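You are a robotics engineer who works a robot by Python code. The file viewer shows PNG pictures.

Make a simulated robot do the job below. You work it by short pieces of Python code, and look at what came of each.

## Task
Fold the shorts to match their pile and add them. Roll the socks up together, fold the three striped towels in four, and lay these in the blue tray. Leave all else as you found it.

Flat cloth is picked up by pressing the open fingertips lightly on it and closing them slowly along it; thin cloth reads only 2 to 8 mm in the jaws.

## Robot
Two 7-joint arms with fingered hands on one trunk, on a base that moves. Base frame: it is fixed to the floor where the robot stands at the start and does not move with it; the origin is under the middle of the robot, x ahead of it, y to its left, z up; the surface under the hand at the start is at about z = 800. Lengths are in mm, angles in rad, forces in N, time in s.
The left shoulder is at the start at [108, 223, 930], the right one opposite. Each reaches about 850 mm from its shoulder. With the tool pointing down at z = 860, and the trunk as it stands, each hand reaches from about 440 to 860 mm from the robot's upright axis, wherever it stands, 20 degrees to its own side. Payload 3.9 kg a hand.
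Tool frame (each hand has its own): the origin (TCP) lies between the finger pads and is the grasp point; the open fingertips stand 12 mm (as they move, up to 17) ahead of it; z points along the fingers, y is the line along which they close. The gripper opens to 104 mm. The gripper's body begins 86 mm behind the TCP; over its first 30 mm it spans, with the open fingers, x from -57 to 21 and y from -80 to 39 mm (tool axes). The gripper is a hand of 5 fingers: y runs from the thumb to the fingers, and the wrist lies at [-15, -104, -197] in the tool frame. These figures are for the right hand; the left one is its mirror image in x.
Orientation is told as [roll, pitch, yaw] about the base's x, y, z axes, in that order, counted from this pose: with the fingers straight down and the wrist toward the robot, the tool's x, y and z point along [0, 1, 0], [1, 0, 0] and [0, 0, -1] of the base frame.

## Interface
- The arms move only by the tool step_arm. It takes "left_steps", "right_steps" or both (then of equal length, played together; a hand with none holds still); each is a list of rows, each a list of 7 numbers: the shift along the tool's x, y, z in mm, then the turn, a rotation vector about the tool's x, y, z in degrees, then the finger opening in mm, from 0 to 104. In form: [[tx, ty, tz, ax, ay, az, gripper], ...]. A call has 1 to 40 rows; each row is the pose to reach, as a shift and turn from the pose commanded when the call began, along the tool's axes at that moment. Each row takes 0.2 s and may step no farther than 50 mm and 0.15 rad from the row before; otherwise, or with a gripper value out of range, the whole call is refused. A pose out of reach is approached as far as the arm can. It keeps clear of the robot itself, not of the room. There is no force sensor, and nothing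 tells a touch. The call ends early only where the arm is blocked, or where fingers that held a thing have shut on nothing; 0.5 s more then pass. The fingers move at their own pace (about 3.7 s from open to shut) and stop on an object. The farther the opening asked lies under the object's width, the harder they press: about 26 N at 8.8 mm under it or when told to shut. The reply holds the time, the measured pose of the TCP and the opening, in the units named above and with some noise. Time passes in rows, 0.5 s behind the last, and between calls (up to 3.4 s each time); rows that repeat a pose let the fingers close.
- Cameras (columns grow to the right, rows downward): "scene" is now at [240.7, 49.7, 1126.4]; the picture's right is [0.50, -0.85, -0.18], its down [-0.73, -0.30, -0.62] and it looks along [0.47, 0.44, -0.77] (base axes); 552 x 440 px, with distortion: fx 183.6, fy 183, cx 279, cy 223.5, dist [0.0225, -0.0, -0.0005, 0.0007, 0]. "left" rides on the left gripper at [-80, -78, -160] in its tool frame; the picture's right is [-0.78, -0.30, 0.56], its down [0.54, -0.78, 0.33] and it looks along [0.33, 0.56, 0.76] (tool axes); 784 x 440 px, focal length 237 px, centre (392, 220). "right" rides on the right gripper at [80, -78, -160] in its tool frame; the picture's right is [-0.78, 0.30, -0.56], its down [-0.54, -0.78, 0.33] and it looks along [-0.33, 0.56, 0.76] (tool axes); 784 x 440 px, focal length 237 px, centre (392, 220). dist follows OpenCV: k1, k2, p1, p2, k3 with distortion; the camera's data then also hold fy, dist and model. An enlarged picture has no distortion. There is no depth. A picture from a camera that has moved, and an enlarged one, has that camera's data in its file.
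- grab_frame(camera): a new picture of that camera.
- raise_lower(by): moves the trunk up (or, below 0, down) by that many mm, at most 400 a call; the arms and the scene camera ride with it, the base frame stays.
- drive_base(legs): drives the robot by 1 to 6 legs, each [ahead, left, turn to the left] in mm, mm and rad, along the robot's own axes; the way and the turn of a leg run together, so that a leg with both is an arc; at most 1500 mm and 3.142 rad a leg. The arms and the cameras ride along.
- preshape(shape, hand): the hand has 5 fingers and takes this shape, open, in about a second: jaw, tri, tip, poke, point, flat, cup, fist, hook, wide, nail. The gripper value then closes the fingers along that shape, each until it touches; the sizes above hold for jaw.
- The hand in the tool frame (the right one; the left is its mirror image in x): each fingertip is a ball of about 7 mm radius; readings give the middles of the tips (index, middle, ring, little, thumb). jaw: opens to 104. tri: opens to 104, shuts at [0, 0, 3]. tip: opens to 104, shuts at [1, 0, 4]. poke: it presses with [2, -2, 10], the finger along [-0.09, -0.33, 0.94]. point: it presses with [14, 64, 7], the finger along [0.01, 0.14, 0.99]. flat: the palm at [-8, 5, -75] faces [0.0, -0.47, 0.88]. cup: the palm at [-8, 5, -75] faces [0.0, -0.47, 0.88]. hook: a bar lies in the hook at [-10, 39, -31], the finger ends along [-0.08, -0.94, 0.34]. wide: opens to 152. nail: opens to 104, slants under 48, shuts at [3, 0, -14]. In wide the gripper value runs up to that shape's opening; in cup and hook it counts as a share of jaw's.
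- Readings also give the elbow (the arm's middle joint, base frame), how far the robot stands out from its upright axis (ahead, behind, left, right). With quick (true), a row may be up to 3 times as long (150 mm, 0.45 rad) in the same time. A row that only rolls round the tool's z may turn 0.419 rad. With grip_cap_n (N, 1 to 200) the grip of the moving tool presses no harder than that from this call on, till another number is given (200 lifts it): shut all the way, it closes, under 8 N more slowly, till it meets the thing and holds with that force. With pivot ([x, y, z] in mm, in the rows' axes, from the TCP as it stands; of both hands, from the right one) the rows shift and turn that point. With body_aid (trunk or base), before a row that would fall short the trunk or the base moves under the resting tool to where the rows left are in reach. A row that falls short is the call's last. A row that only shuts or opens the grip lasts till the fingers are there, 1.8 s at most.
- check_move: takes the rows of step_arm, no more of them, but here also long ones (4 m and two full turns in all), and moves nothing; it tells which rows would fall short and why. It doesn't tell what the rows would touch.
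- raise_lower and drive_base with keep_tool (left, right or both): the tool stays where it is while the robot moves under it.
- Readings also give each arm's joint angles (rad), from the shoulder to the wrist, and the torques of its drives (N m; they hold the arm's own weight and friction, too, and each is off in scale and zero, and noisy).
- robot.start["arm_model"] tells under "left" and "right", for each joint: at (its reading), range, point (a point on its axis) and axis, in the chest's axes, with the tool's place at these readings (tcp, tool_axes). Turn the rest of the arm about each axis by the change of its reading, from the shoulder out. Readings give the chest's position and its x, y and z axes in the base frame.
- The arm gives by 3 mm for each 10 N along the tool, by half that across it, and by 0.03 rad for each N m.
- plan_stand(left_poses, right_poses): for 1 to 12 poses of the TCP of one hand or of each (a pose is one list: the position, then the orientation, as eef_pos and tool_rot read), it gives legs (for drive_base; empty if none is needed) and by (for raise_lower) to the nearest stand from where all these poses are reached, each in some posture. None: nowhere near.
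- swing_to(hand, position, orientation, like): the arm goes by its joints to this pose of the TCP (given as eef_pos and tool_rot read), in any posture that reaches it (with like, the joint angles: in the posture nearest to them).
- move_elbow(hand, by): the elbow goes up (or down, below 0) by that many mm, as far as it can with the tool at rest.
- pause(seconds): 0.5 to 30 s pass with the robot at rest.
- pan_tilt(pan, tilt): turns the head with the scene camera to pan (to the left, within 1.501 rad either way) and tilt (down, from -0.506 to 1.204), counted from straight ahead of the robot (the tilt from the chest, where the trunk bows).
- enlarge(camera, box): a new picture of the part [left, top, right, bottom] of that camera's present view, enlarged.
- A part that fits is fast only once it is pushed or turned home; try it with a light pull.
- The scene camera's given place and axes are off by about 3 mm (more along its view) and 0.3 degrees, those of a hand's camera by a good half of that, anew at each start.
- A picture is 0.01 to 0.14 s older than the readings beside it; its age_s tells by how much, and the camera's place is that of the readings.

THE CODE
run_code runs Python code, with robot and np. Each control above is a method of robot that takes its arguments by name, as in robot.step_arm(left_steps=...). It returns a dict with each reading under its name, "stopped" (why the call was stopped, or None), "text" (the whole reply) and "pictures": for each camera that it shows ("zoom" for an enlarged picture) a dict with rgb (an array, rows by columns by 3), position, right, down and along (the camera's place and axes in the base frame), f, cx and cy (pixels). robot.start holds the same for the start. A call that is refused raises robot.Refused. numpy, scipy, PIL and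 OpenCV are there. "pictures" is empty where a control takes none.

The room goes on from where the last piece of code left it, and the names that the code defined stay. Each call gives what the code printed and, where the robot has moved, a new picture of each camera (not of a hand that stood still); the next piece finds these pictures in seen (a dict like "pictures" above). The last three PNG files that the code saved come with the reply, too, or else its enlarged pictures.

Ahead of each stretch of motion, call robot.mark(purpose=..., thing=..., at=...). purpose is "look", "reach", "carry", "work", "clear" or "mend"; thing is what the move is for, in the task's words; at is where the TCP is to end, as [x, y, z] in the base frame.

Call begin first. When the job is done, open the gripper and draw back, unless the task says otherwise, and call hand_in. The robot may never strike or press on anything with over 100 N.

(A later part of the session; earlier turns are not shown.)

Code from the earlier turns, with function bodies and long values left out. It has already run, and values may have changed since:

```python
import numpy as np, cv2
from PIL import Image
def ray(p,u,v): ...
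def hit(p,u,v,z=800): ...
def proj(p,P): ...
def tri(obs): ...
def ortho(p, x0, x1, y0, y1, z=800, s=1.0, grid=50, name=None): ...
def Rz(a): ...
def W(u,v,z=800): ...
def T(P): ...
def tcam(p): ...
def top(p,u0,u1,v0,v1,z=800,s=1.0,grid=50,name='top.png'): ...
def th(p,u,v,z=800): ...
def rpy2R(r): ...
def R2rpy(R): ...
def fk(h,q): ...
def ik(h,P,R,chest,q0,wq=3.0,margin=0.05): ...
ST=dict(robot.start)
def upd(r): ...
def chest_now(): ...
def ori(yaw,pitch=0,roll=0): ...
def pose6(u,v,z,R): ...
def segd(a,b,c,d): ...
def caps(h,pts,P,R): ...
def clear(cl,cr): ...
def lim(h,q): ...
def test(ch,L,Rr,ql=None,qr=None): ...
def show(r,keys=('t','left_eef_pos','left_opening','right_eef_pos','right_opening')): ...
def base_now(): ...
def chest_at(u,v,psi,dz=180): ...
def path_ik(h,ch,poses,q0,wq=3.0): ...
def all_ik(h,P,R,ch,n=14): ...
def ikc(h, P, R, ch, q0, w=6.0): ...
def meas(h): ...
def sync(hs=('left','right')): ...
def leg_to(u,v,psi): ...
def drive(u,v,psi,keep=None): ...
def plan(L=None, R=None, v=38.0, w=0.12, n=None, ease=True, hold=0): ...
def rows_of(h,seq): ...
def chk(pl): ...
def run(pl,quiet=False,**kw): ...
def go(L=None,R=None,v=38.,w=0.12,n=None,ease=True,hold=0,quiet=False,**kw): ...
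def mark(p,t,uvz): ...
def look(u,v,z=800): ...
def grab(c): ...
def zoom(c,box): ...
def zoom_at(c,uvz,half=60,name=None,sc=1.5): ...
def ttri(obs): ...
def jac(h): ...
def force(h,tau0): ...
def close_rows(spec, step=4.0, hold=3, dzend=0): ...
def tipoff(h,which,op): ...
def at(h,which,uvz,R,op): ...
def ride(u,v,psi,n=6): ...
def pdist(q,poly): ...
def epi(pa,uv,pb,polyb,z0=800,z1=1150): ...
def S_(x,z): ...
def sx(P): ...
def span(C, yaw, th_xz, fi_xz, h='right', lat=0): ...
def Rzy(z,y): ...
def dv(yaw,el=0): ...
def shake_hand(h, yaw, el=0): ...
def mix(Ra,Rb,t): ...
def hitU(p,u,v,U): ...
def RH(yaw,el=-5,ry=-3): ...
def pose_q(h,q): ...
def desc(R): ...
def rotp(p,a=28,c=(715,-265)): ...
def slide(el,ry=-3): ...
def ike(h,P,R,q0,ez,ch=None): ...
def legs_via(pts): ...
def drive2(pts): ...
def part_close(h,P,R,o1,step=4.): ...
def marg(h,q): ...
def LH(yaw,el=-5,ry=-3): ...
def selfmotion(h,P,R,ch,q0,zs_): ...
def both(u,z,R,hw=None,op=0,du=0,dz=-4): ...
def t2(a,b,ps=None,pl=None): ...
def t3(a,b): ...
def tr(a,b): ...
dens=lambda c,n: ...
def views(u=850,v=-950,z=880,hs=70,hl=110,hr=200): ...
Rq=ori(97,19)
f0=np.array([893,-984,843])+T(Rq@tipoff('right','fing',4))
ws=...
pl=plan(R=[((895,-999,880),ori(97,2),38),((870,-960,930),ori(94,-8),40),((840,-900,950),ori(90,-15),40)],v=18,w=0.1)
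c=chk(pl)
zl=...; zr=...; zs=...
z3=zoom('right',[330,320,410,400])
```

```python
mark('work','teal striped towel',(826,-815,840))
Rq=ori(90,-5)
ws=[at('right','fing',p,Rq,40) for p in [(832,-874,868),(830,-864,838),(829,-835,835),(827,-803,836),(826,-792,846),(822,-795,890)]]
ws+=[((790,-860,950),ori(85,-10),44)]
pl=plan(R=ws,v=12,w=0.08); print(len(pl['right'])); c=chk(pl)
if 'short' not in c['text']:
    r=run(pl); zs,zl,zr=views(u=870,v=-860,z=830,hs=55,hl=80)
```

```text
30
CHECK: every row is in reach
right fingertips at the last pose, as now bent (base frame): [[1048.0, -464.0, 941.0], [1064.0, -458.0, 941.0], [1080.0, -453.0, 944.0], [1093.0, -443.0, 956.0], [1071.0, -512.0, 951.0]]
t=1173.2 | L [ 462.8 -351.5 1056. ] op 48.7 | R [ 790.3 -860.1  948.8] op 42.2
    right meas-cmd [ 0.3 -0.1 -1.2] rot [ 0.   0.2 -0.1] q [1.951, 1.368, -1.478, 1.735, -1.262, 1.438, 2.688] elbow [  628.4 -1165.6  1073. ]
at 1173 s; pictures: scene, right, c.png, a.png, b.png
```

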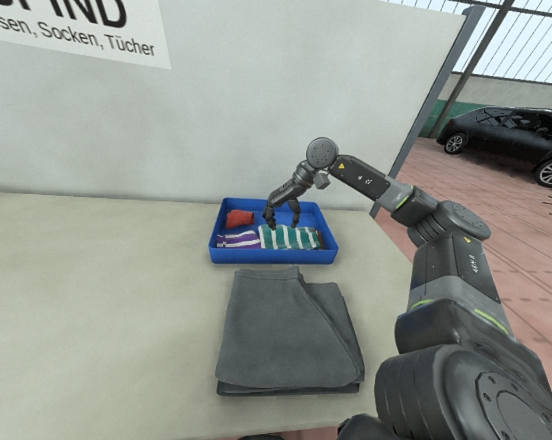

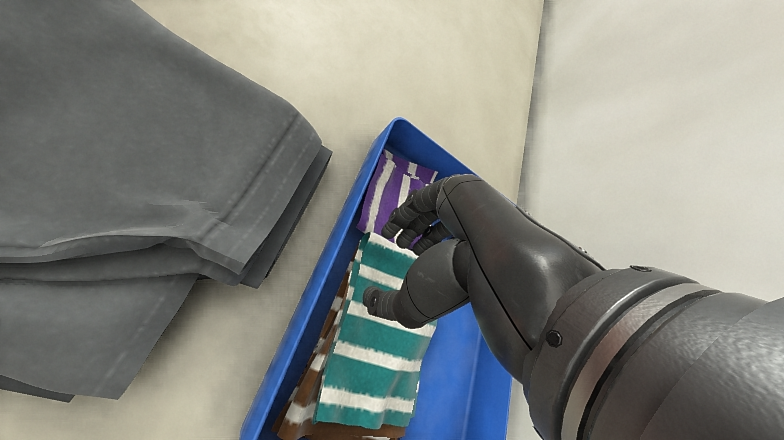

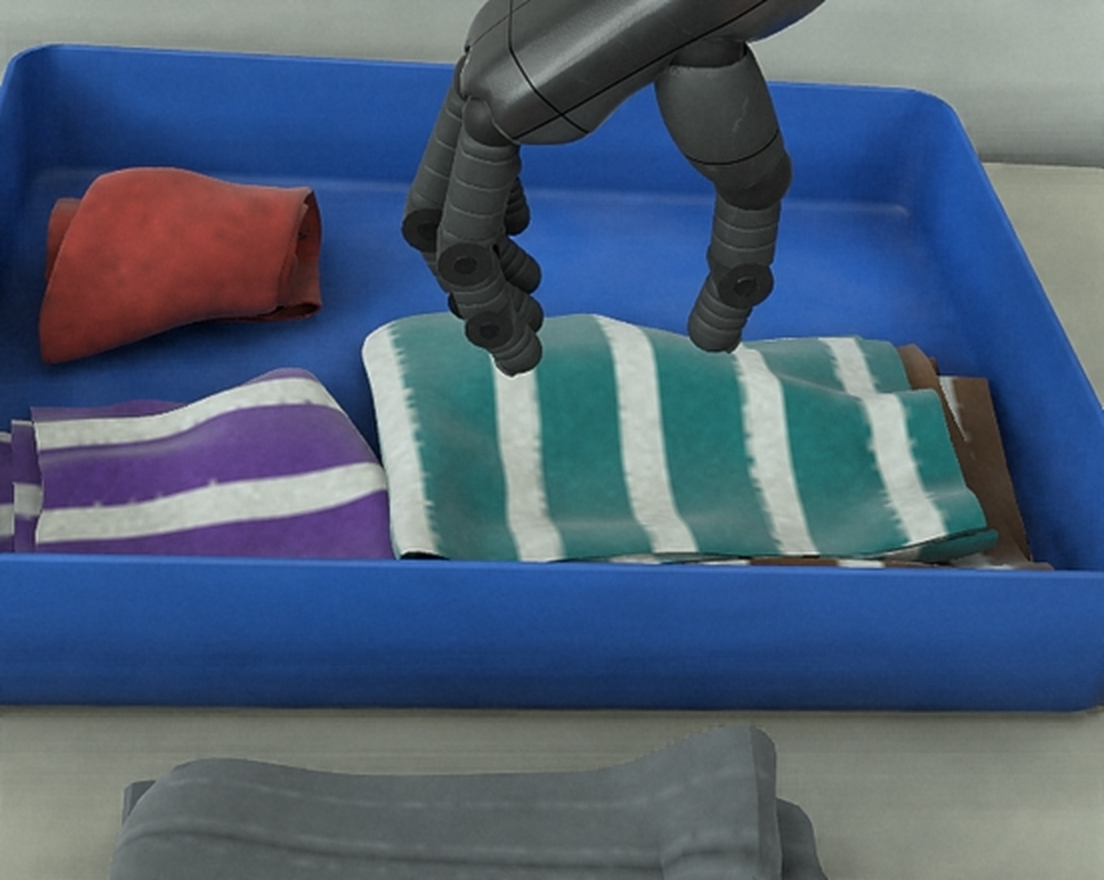

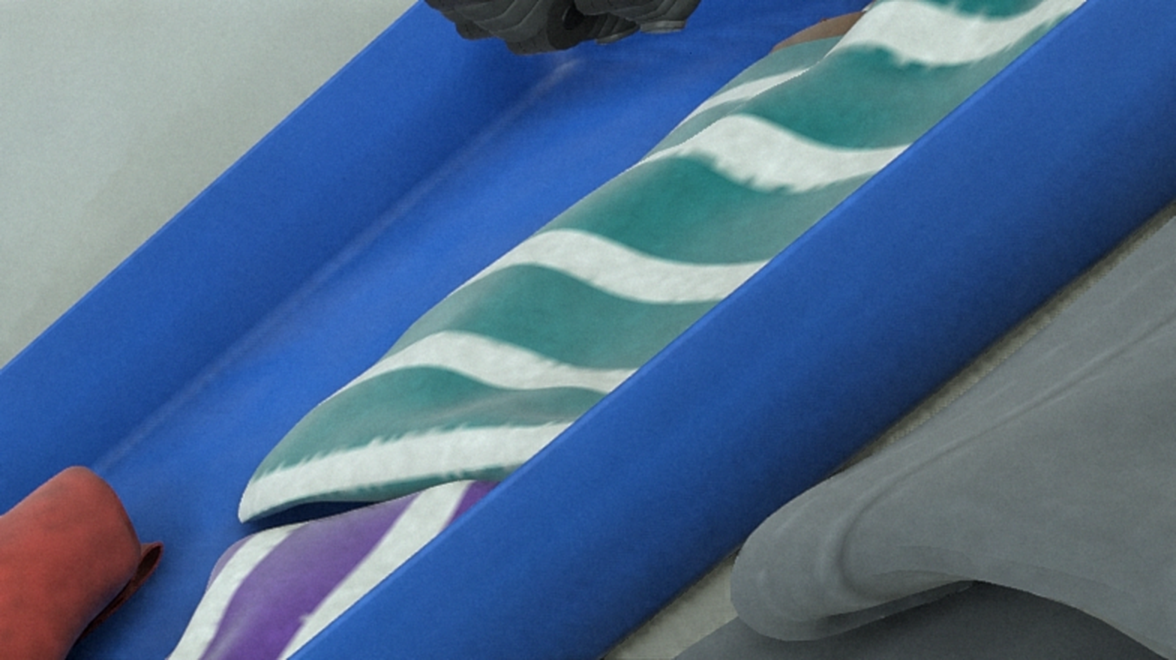

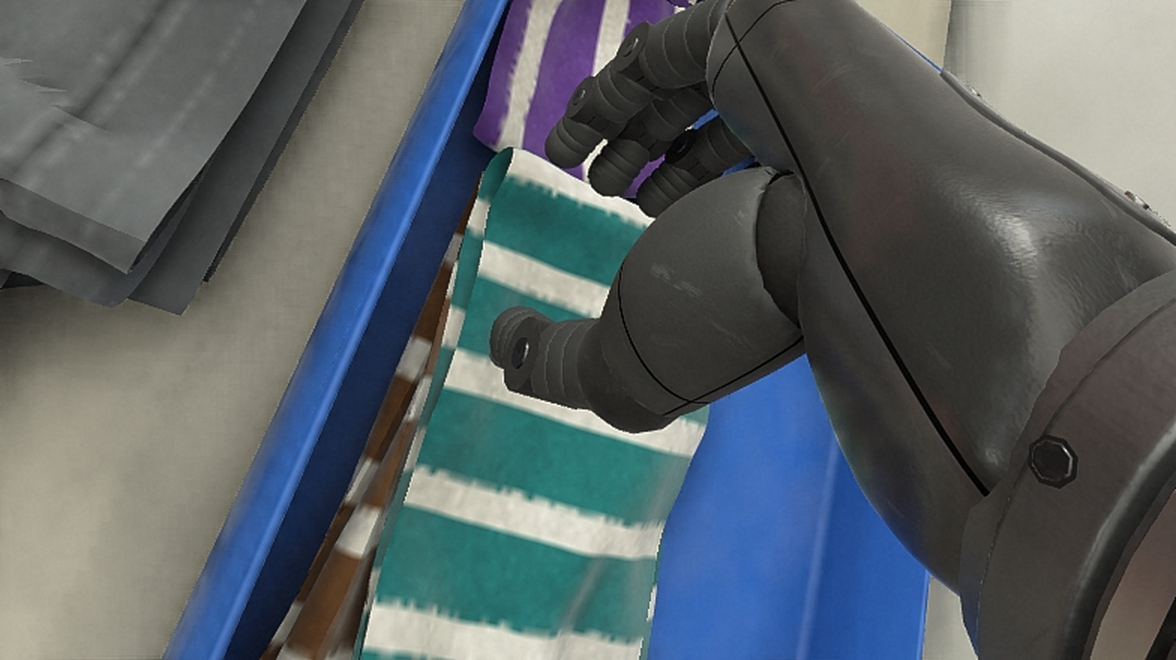

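```python
mark('clear','blue tray',(770,-1060,1070))
pl=plan(R=[((785,-930,1020),ori(60,-10),55),((770,-1060,1070),ori(25,-8),70)],v=30,w=0.12); print(len(pl['right'])); c=chk(pl)
if 'short' not in c['text']:
    r=run(pl)
    zs=zoom_at('scene',(890,-850,830),half=70,name='c.png',sc=2)
    pr=grab('right'); top(pr,730,1120,-1110,-590,z=820,s=2.3,name='a.png')
    zr=zoom_at('right',(890,-850,820),half=190,name='b.png',sc=1.6)
```

```text
12
CHECK: right hand would fall short: row 5, 6, 7, 8, 9, 10, 11, 12 (row 5: joint 7 at its end (1 is at the shoulder); short by 9.0 mm and 0.035 rad; another posture of the arm reaches the last pose; with body_aid the robot looks for a place from which the rows are in reach)
right fingertips at the last pose, as now bent (base frame): [[1135.0, -654.0, 1061.0], [1148.0, -665.0, 1061.0], [1161.0, -676.0, 1065.0], [1174.0, -684.0, 1077.0], [1101.0, -700.0, 1070.0]]
at 1173 s; pictures: scene
```

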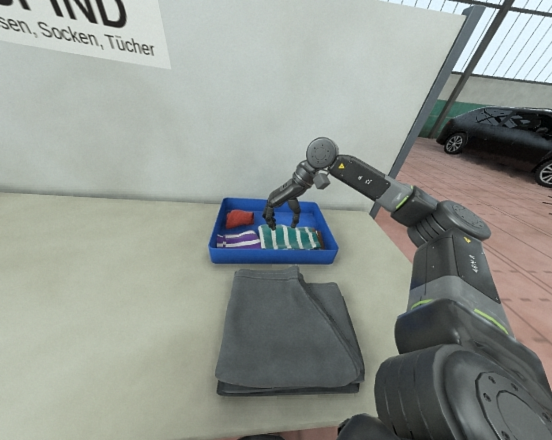

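```python
for tgt,R in [((800,-720,1080),ori(85,-5)),((780,-760,1080),ori(85,0))]:
    pl=plan(R=[(tgt,R,70)],v=28,w=0.12); c=chk(pl)
    if 'short' not in c['text']: break
if 'short' not in c['text']:
    mark('clear','blue tray',tgt); r=run(pl)
    zs=zoom_at('scene',(890,-850,830),half=70,name='c.png',sc=2)
    pr=grab('right'); top(pr,730,1120,-1110,-590,z=820,s=2.3,name='a.png')
    zr=zoom_at('right',(890,-850,820),half=190,name='b.png',sc=1.6)
```

```text
CHECK: every row is in reach
right fingertips at the last pose, as now bent (base frame): [[1002.0, -328.0, 1073.0], [1019.0, -323.0, 1073.0], [1035.0, -317.0, 1077.0], [1048.0, -310.0, 1088.0], [1026.0, -381.0, 1079.0]]
t=1175.4 | L [ 462.4 -351.1 1056.1] op 48.7 | R [ 800.2 -719.2 1079.6] op 69.3
    right meas-cmd [ 0.2  0.8 -0.4] rot [-0.4  0.   0.2] q [2.122, 0.909, -1.414, 1.367, -1.234, 1.545, 2.847] elbow [  680.2 -1039.9  1140. ]
at 1175 s; pictures: scene, right, c.png, a.png, b.png
```

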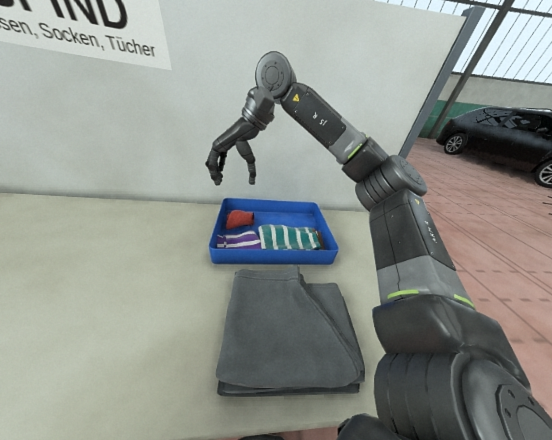

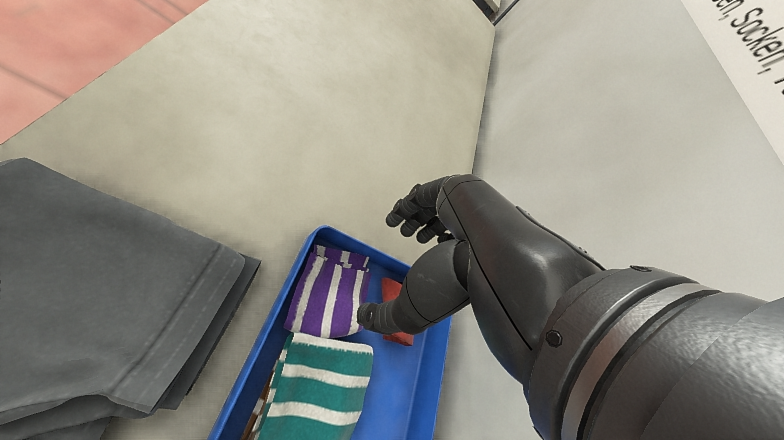

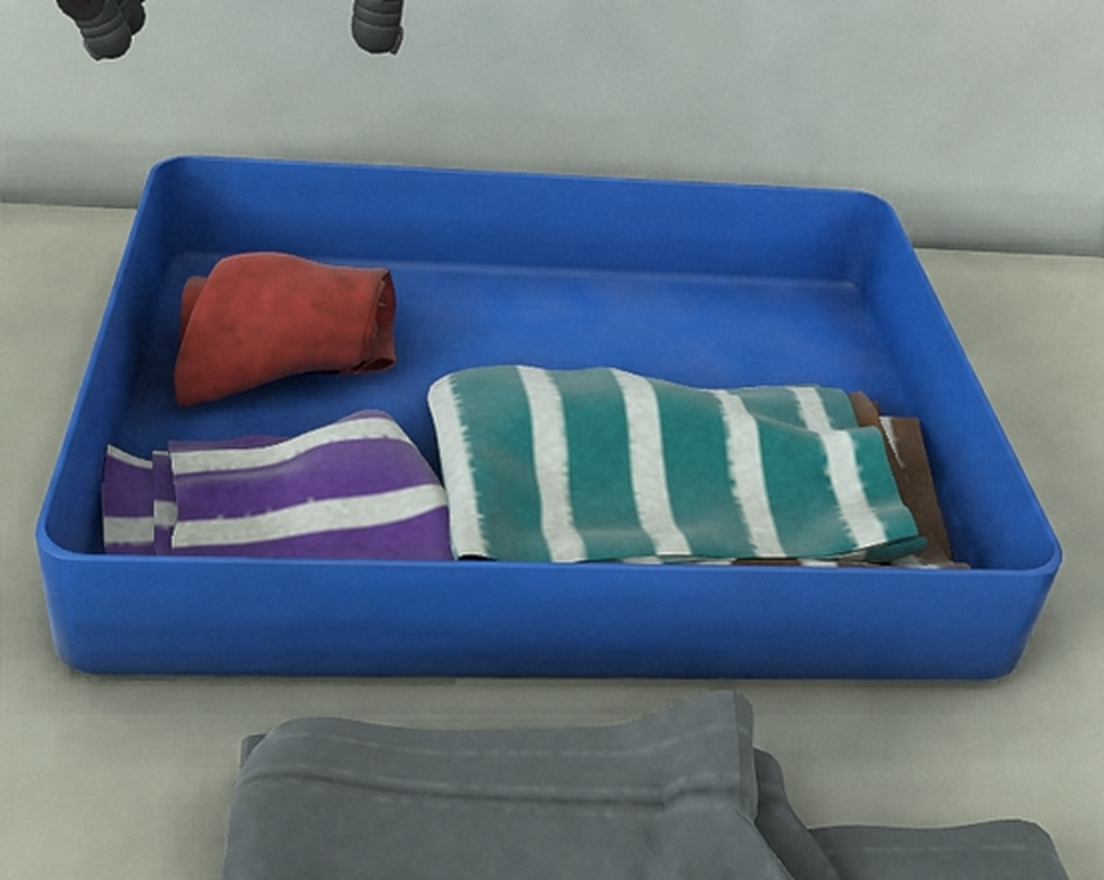

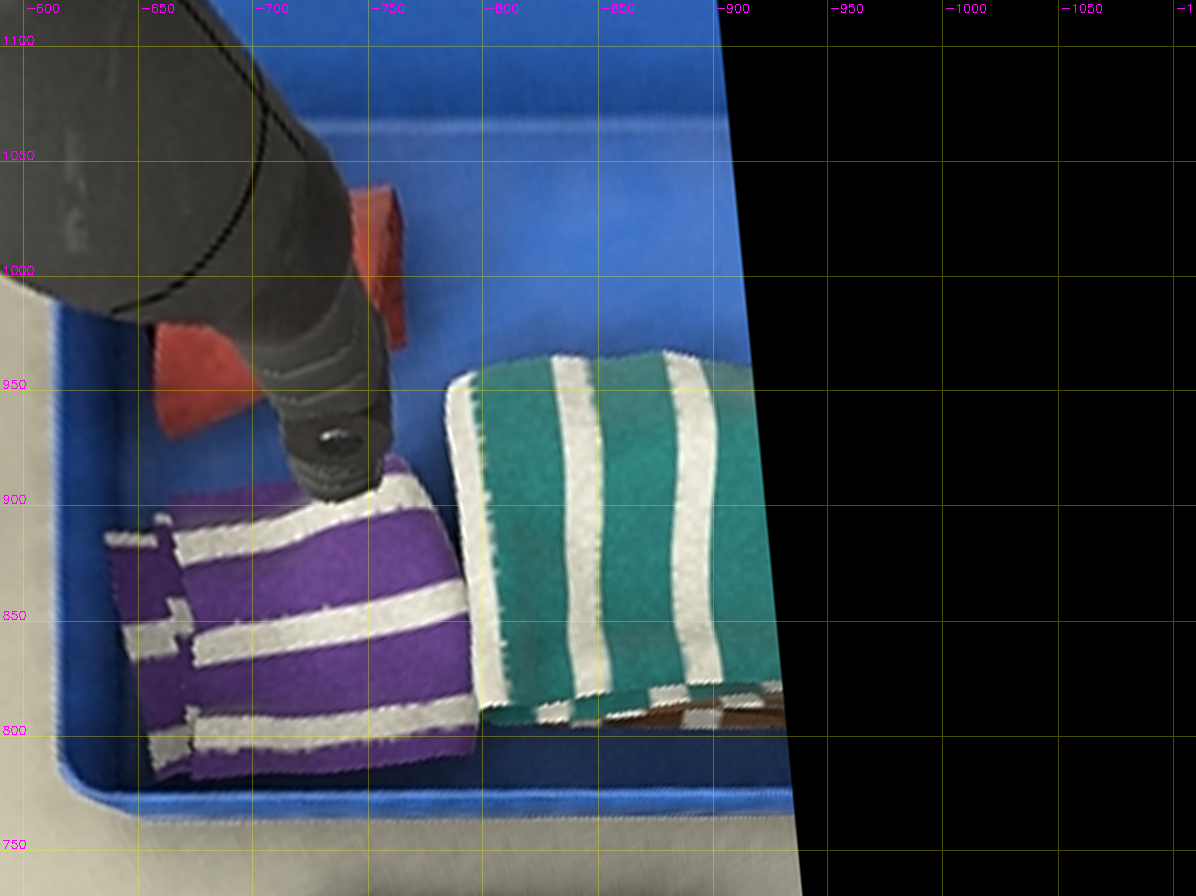

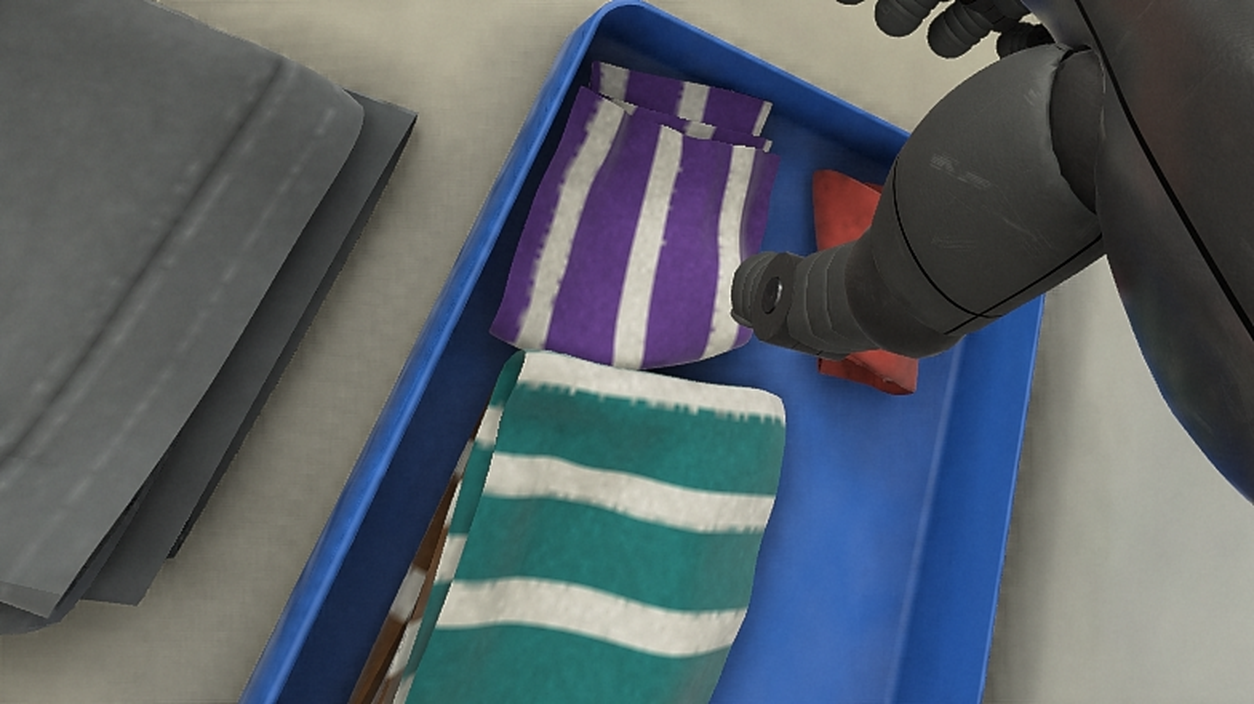

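```python
z1=zoom_at('scene',(570,-860,860),half=110,name='a.png',sc=2)
z2=zoom_at('scene',(1000,-715,825),half=22,name='b.png',sc=2)
pl_=grab('left'); Image.fromarray(pl_['rgb']).resize((1176,660),Image.LANCZOS).save('c.png')
for h in('left','right'): print(h,T(meas(h)[0]),ST[h+'_opening'])
for nm,px in [('near-left rim',(48,552)),('near-right rim',(1056,565)),('far-left rim',(165,158)),('far-right rim',(880,195))]: print(nm,th(zs,px[0]/2,px[1]/2,865))
```

```text
left [ 462.4 -351.1 1056.1] 48.7
right [ 800.2 -719.2 1079.6] 69.3
near-left rim [ 775.5 -639.3  865. ]
near-right rim [  780.2 -1055.9   865. ]
far-left rim [1093.5 -636.2  865. ]
far-right rim [ 1096.2 -1056.1   865. ]
at 1175 s; pictures: a.png, b.png, c.png
```

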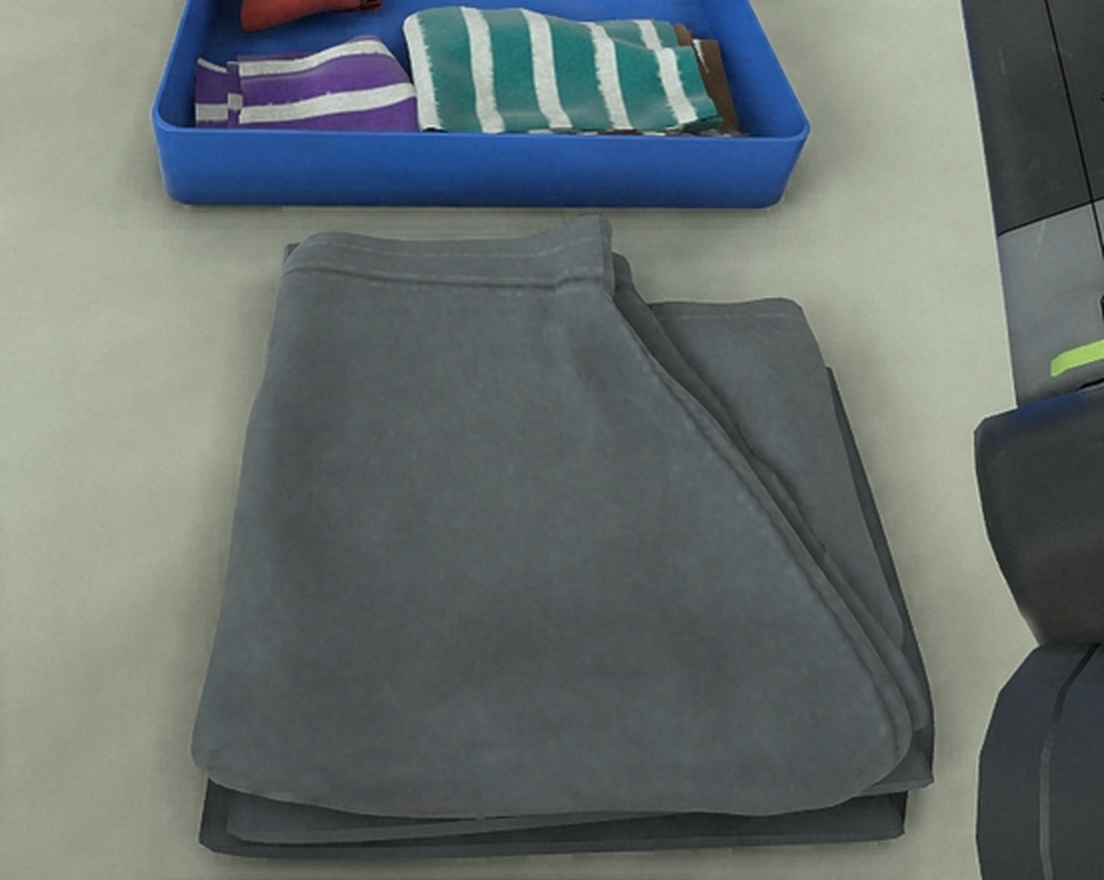

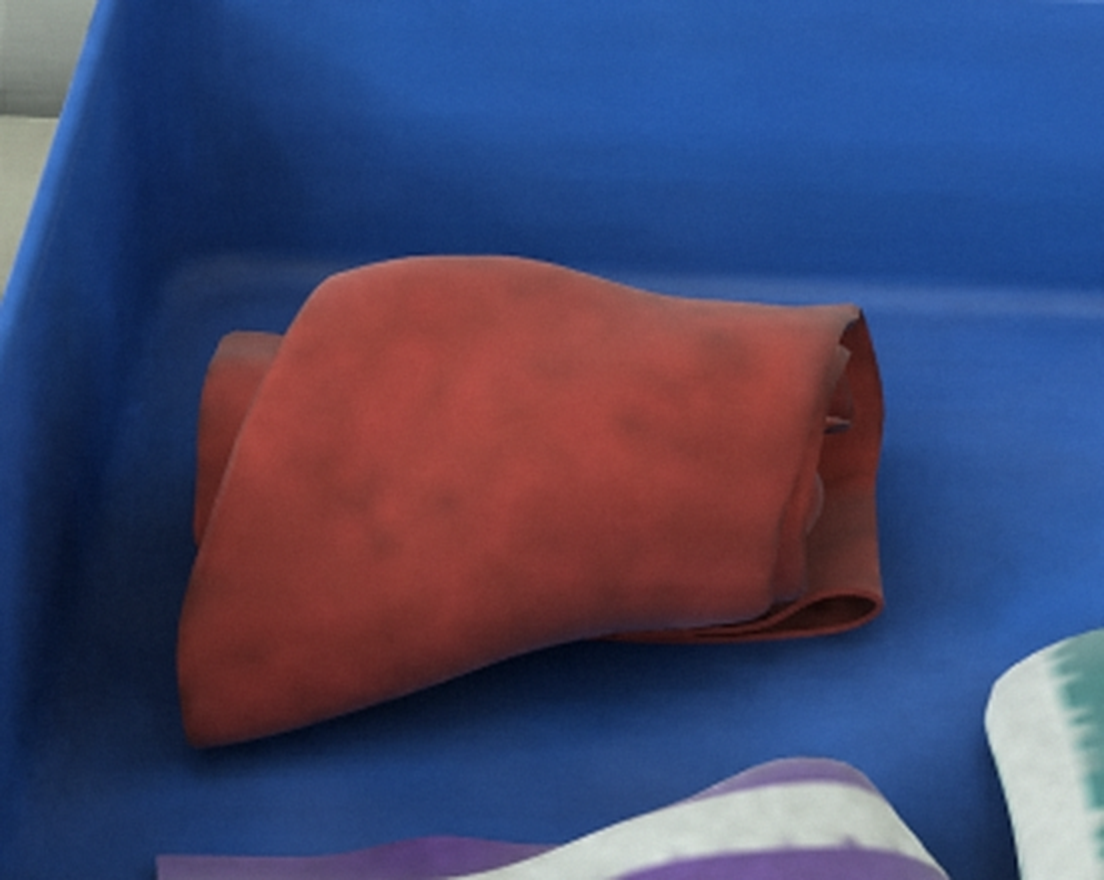

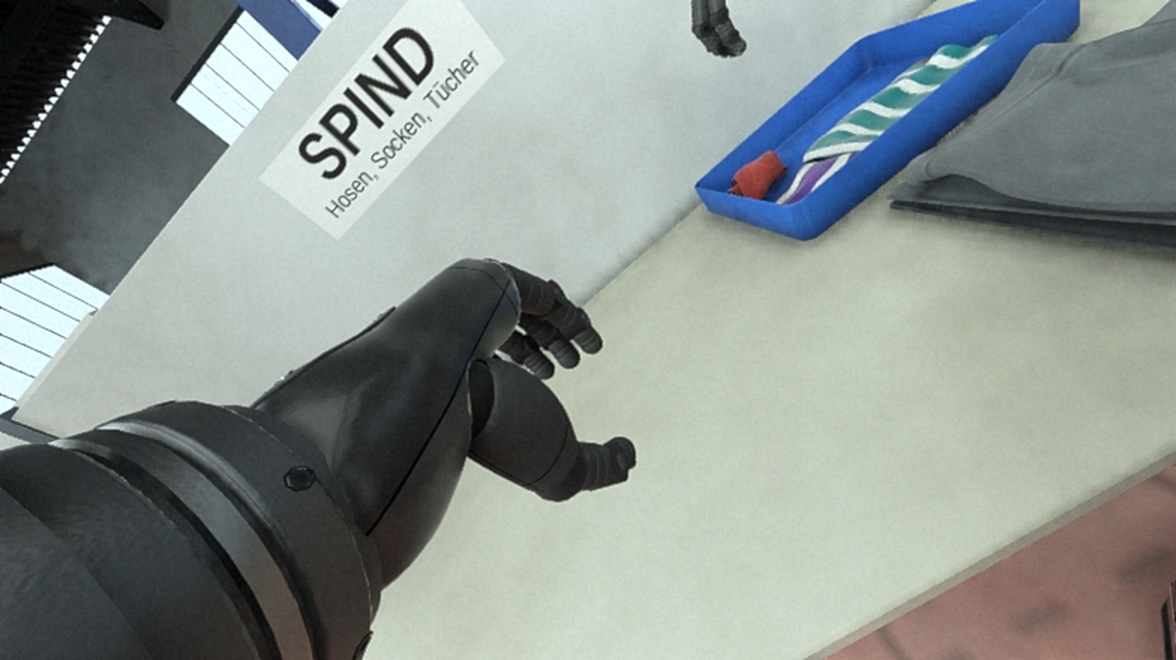

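Request:
hand_in()

```text
Handed in.
```

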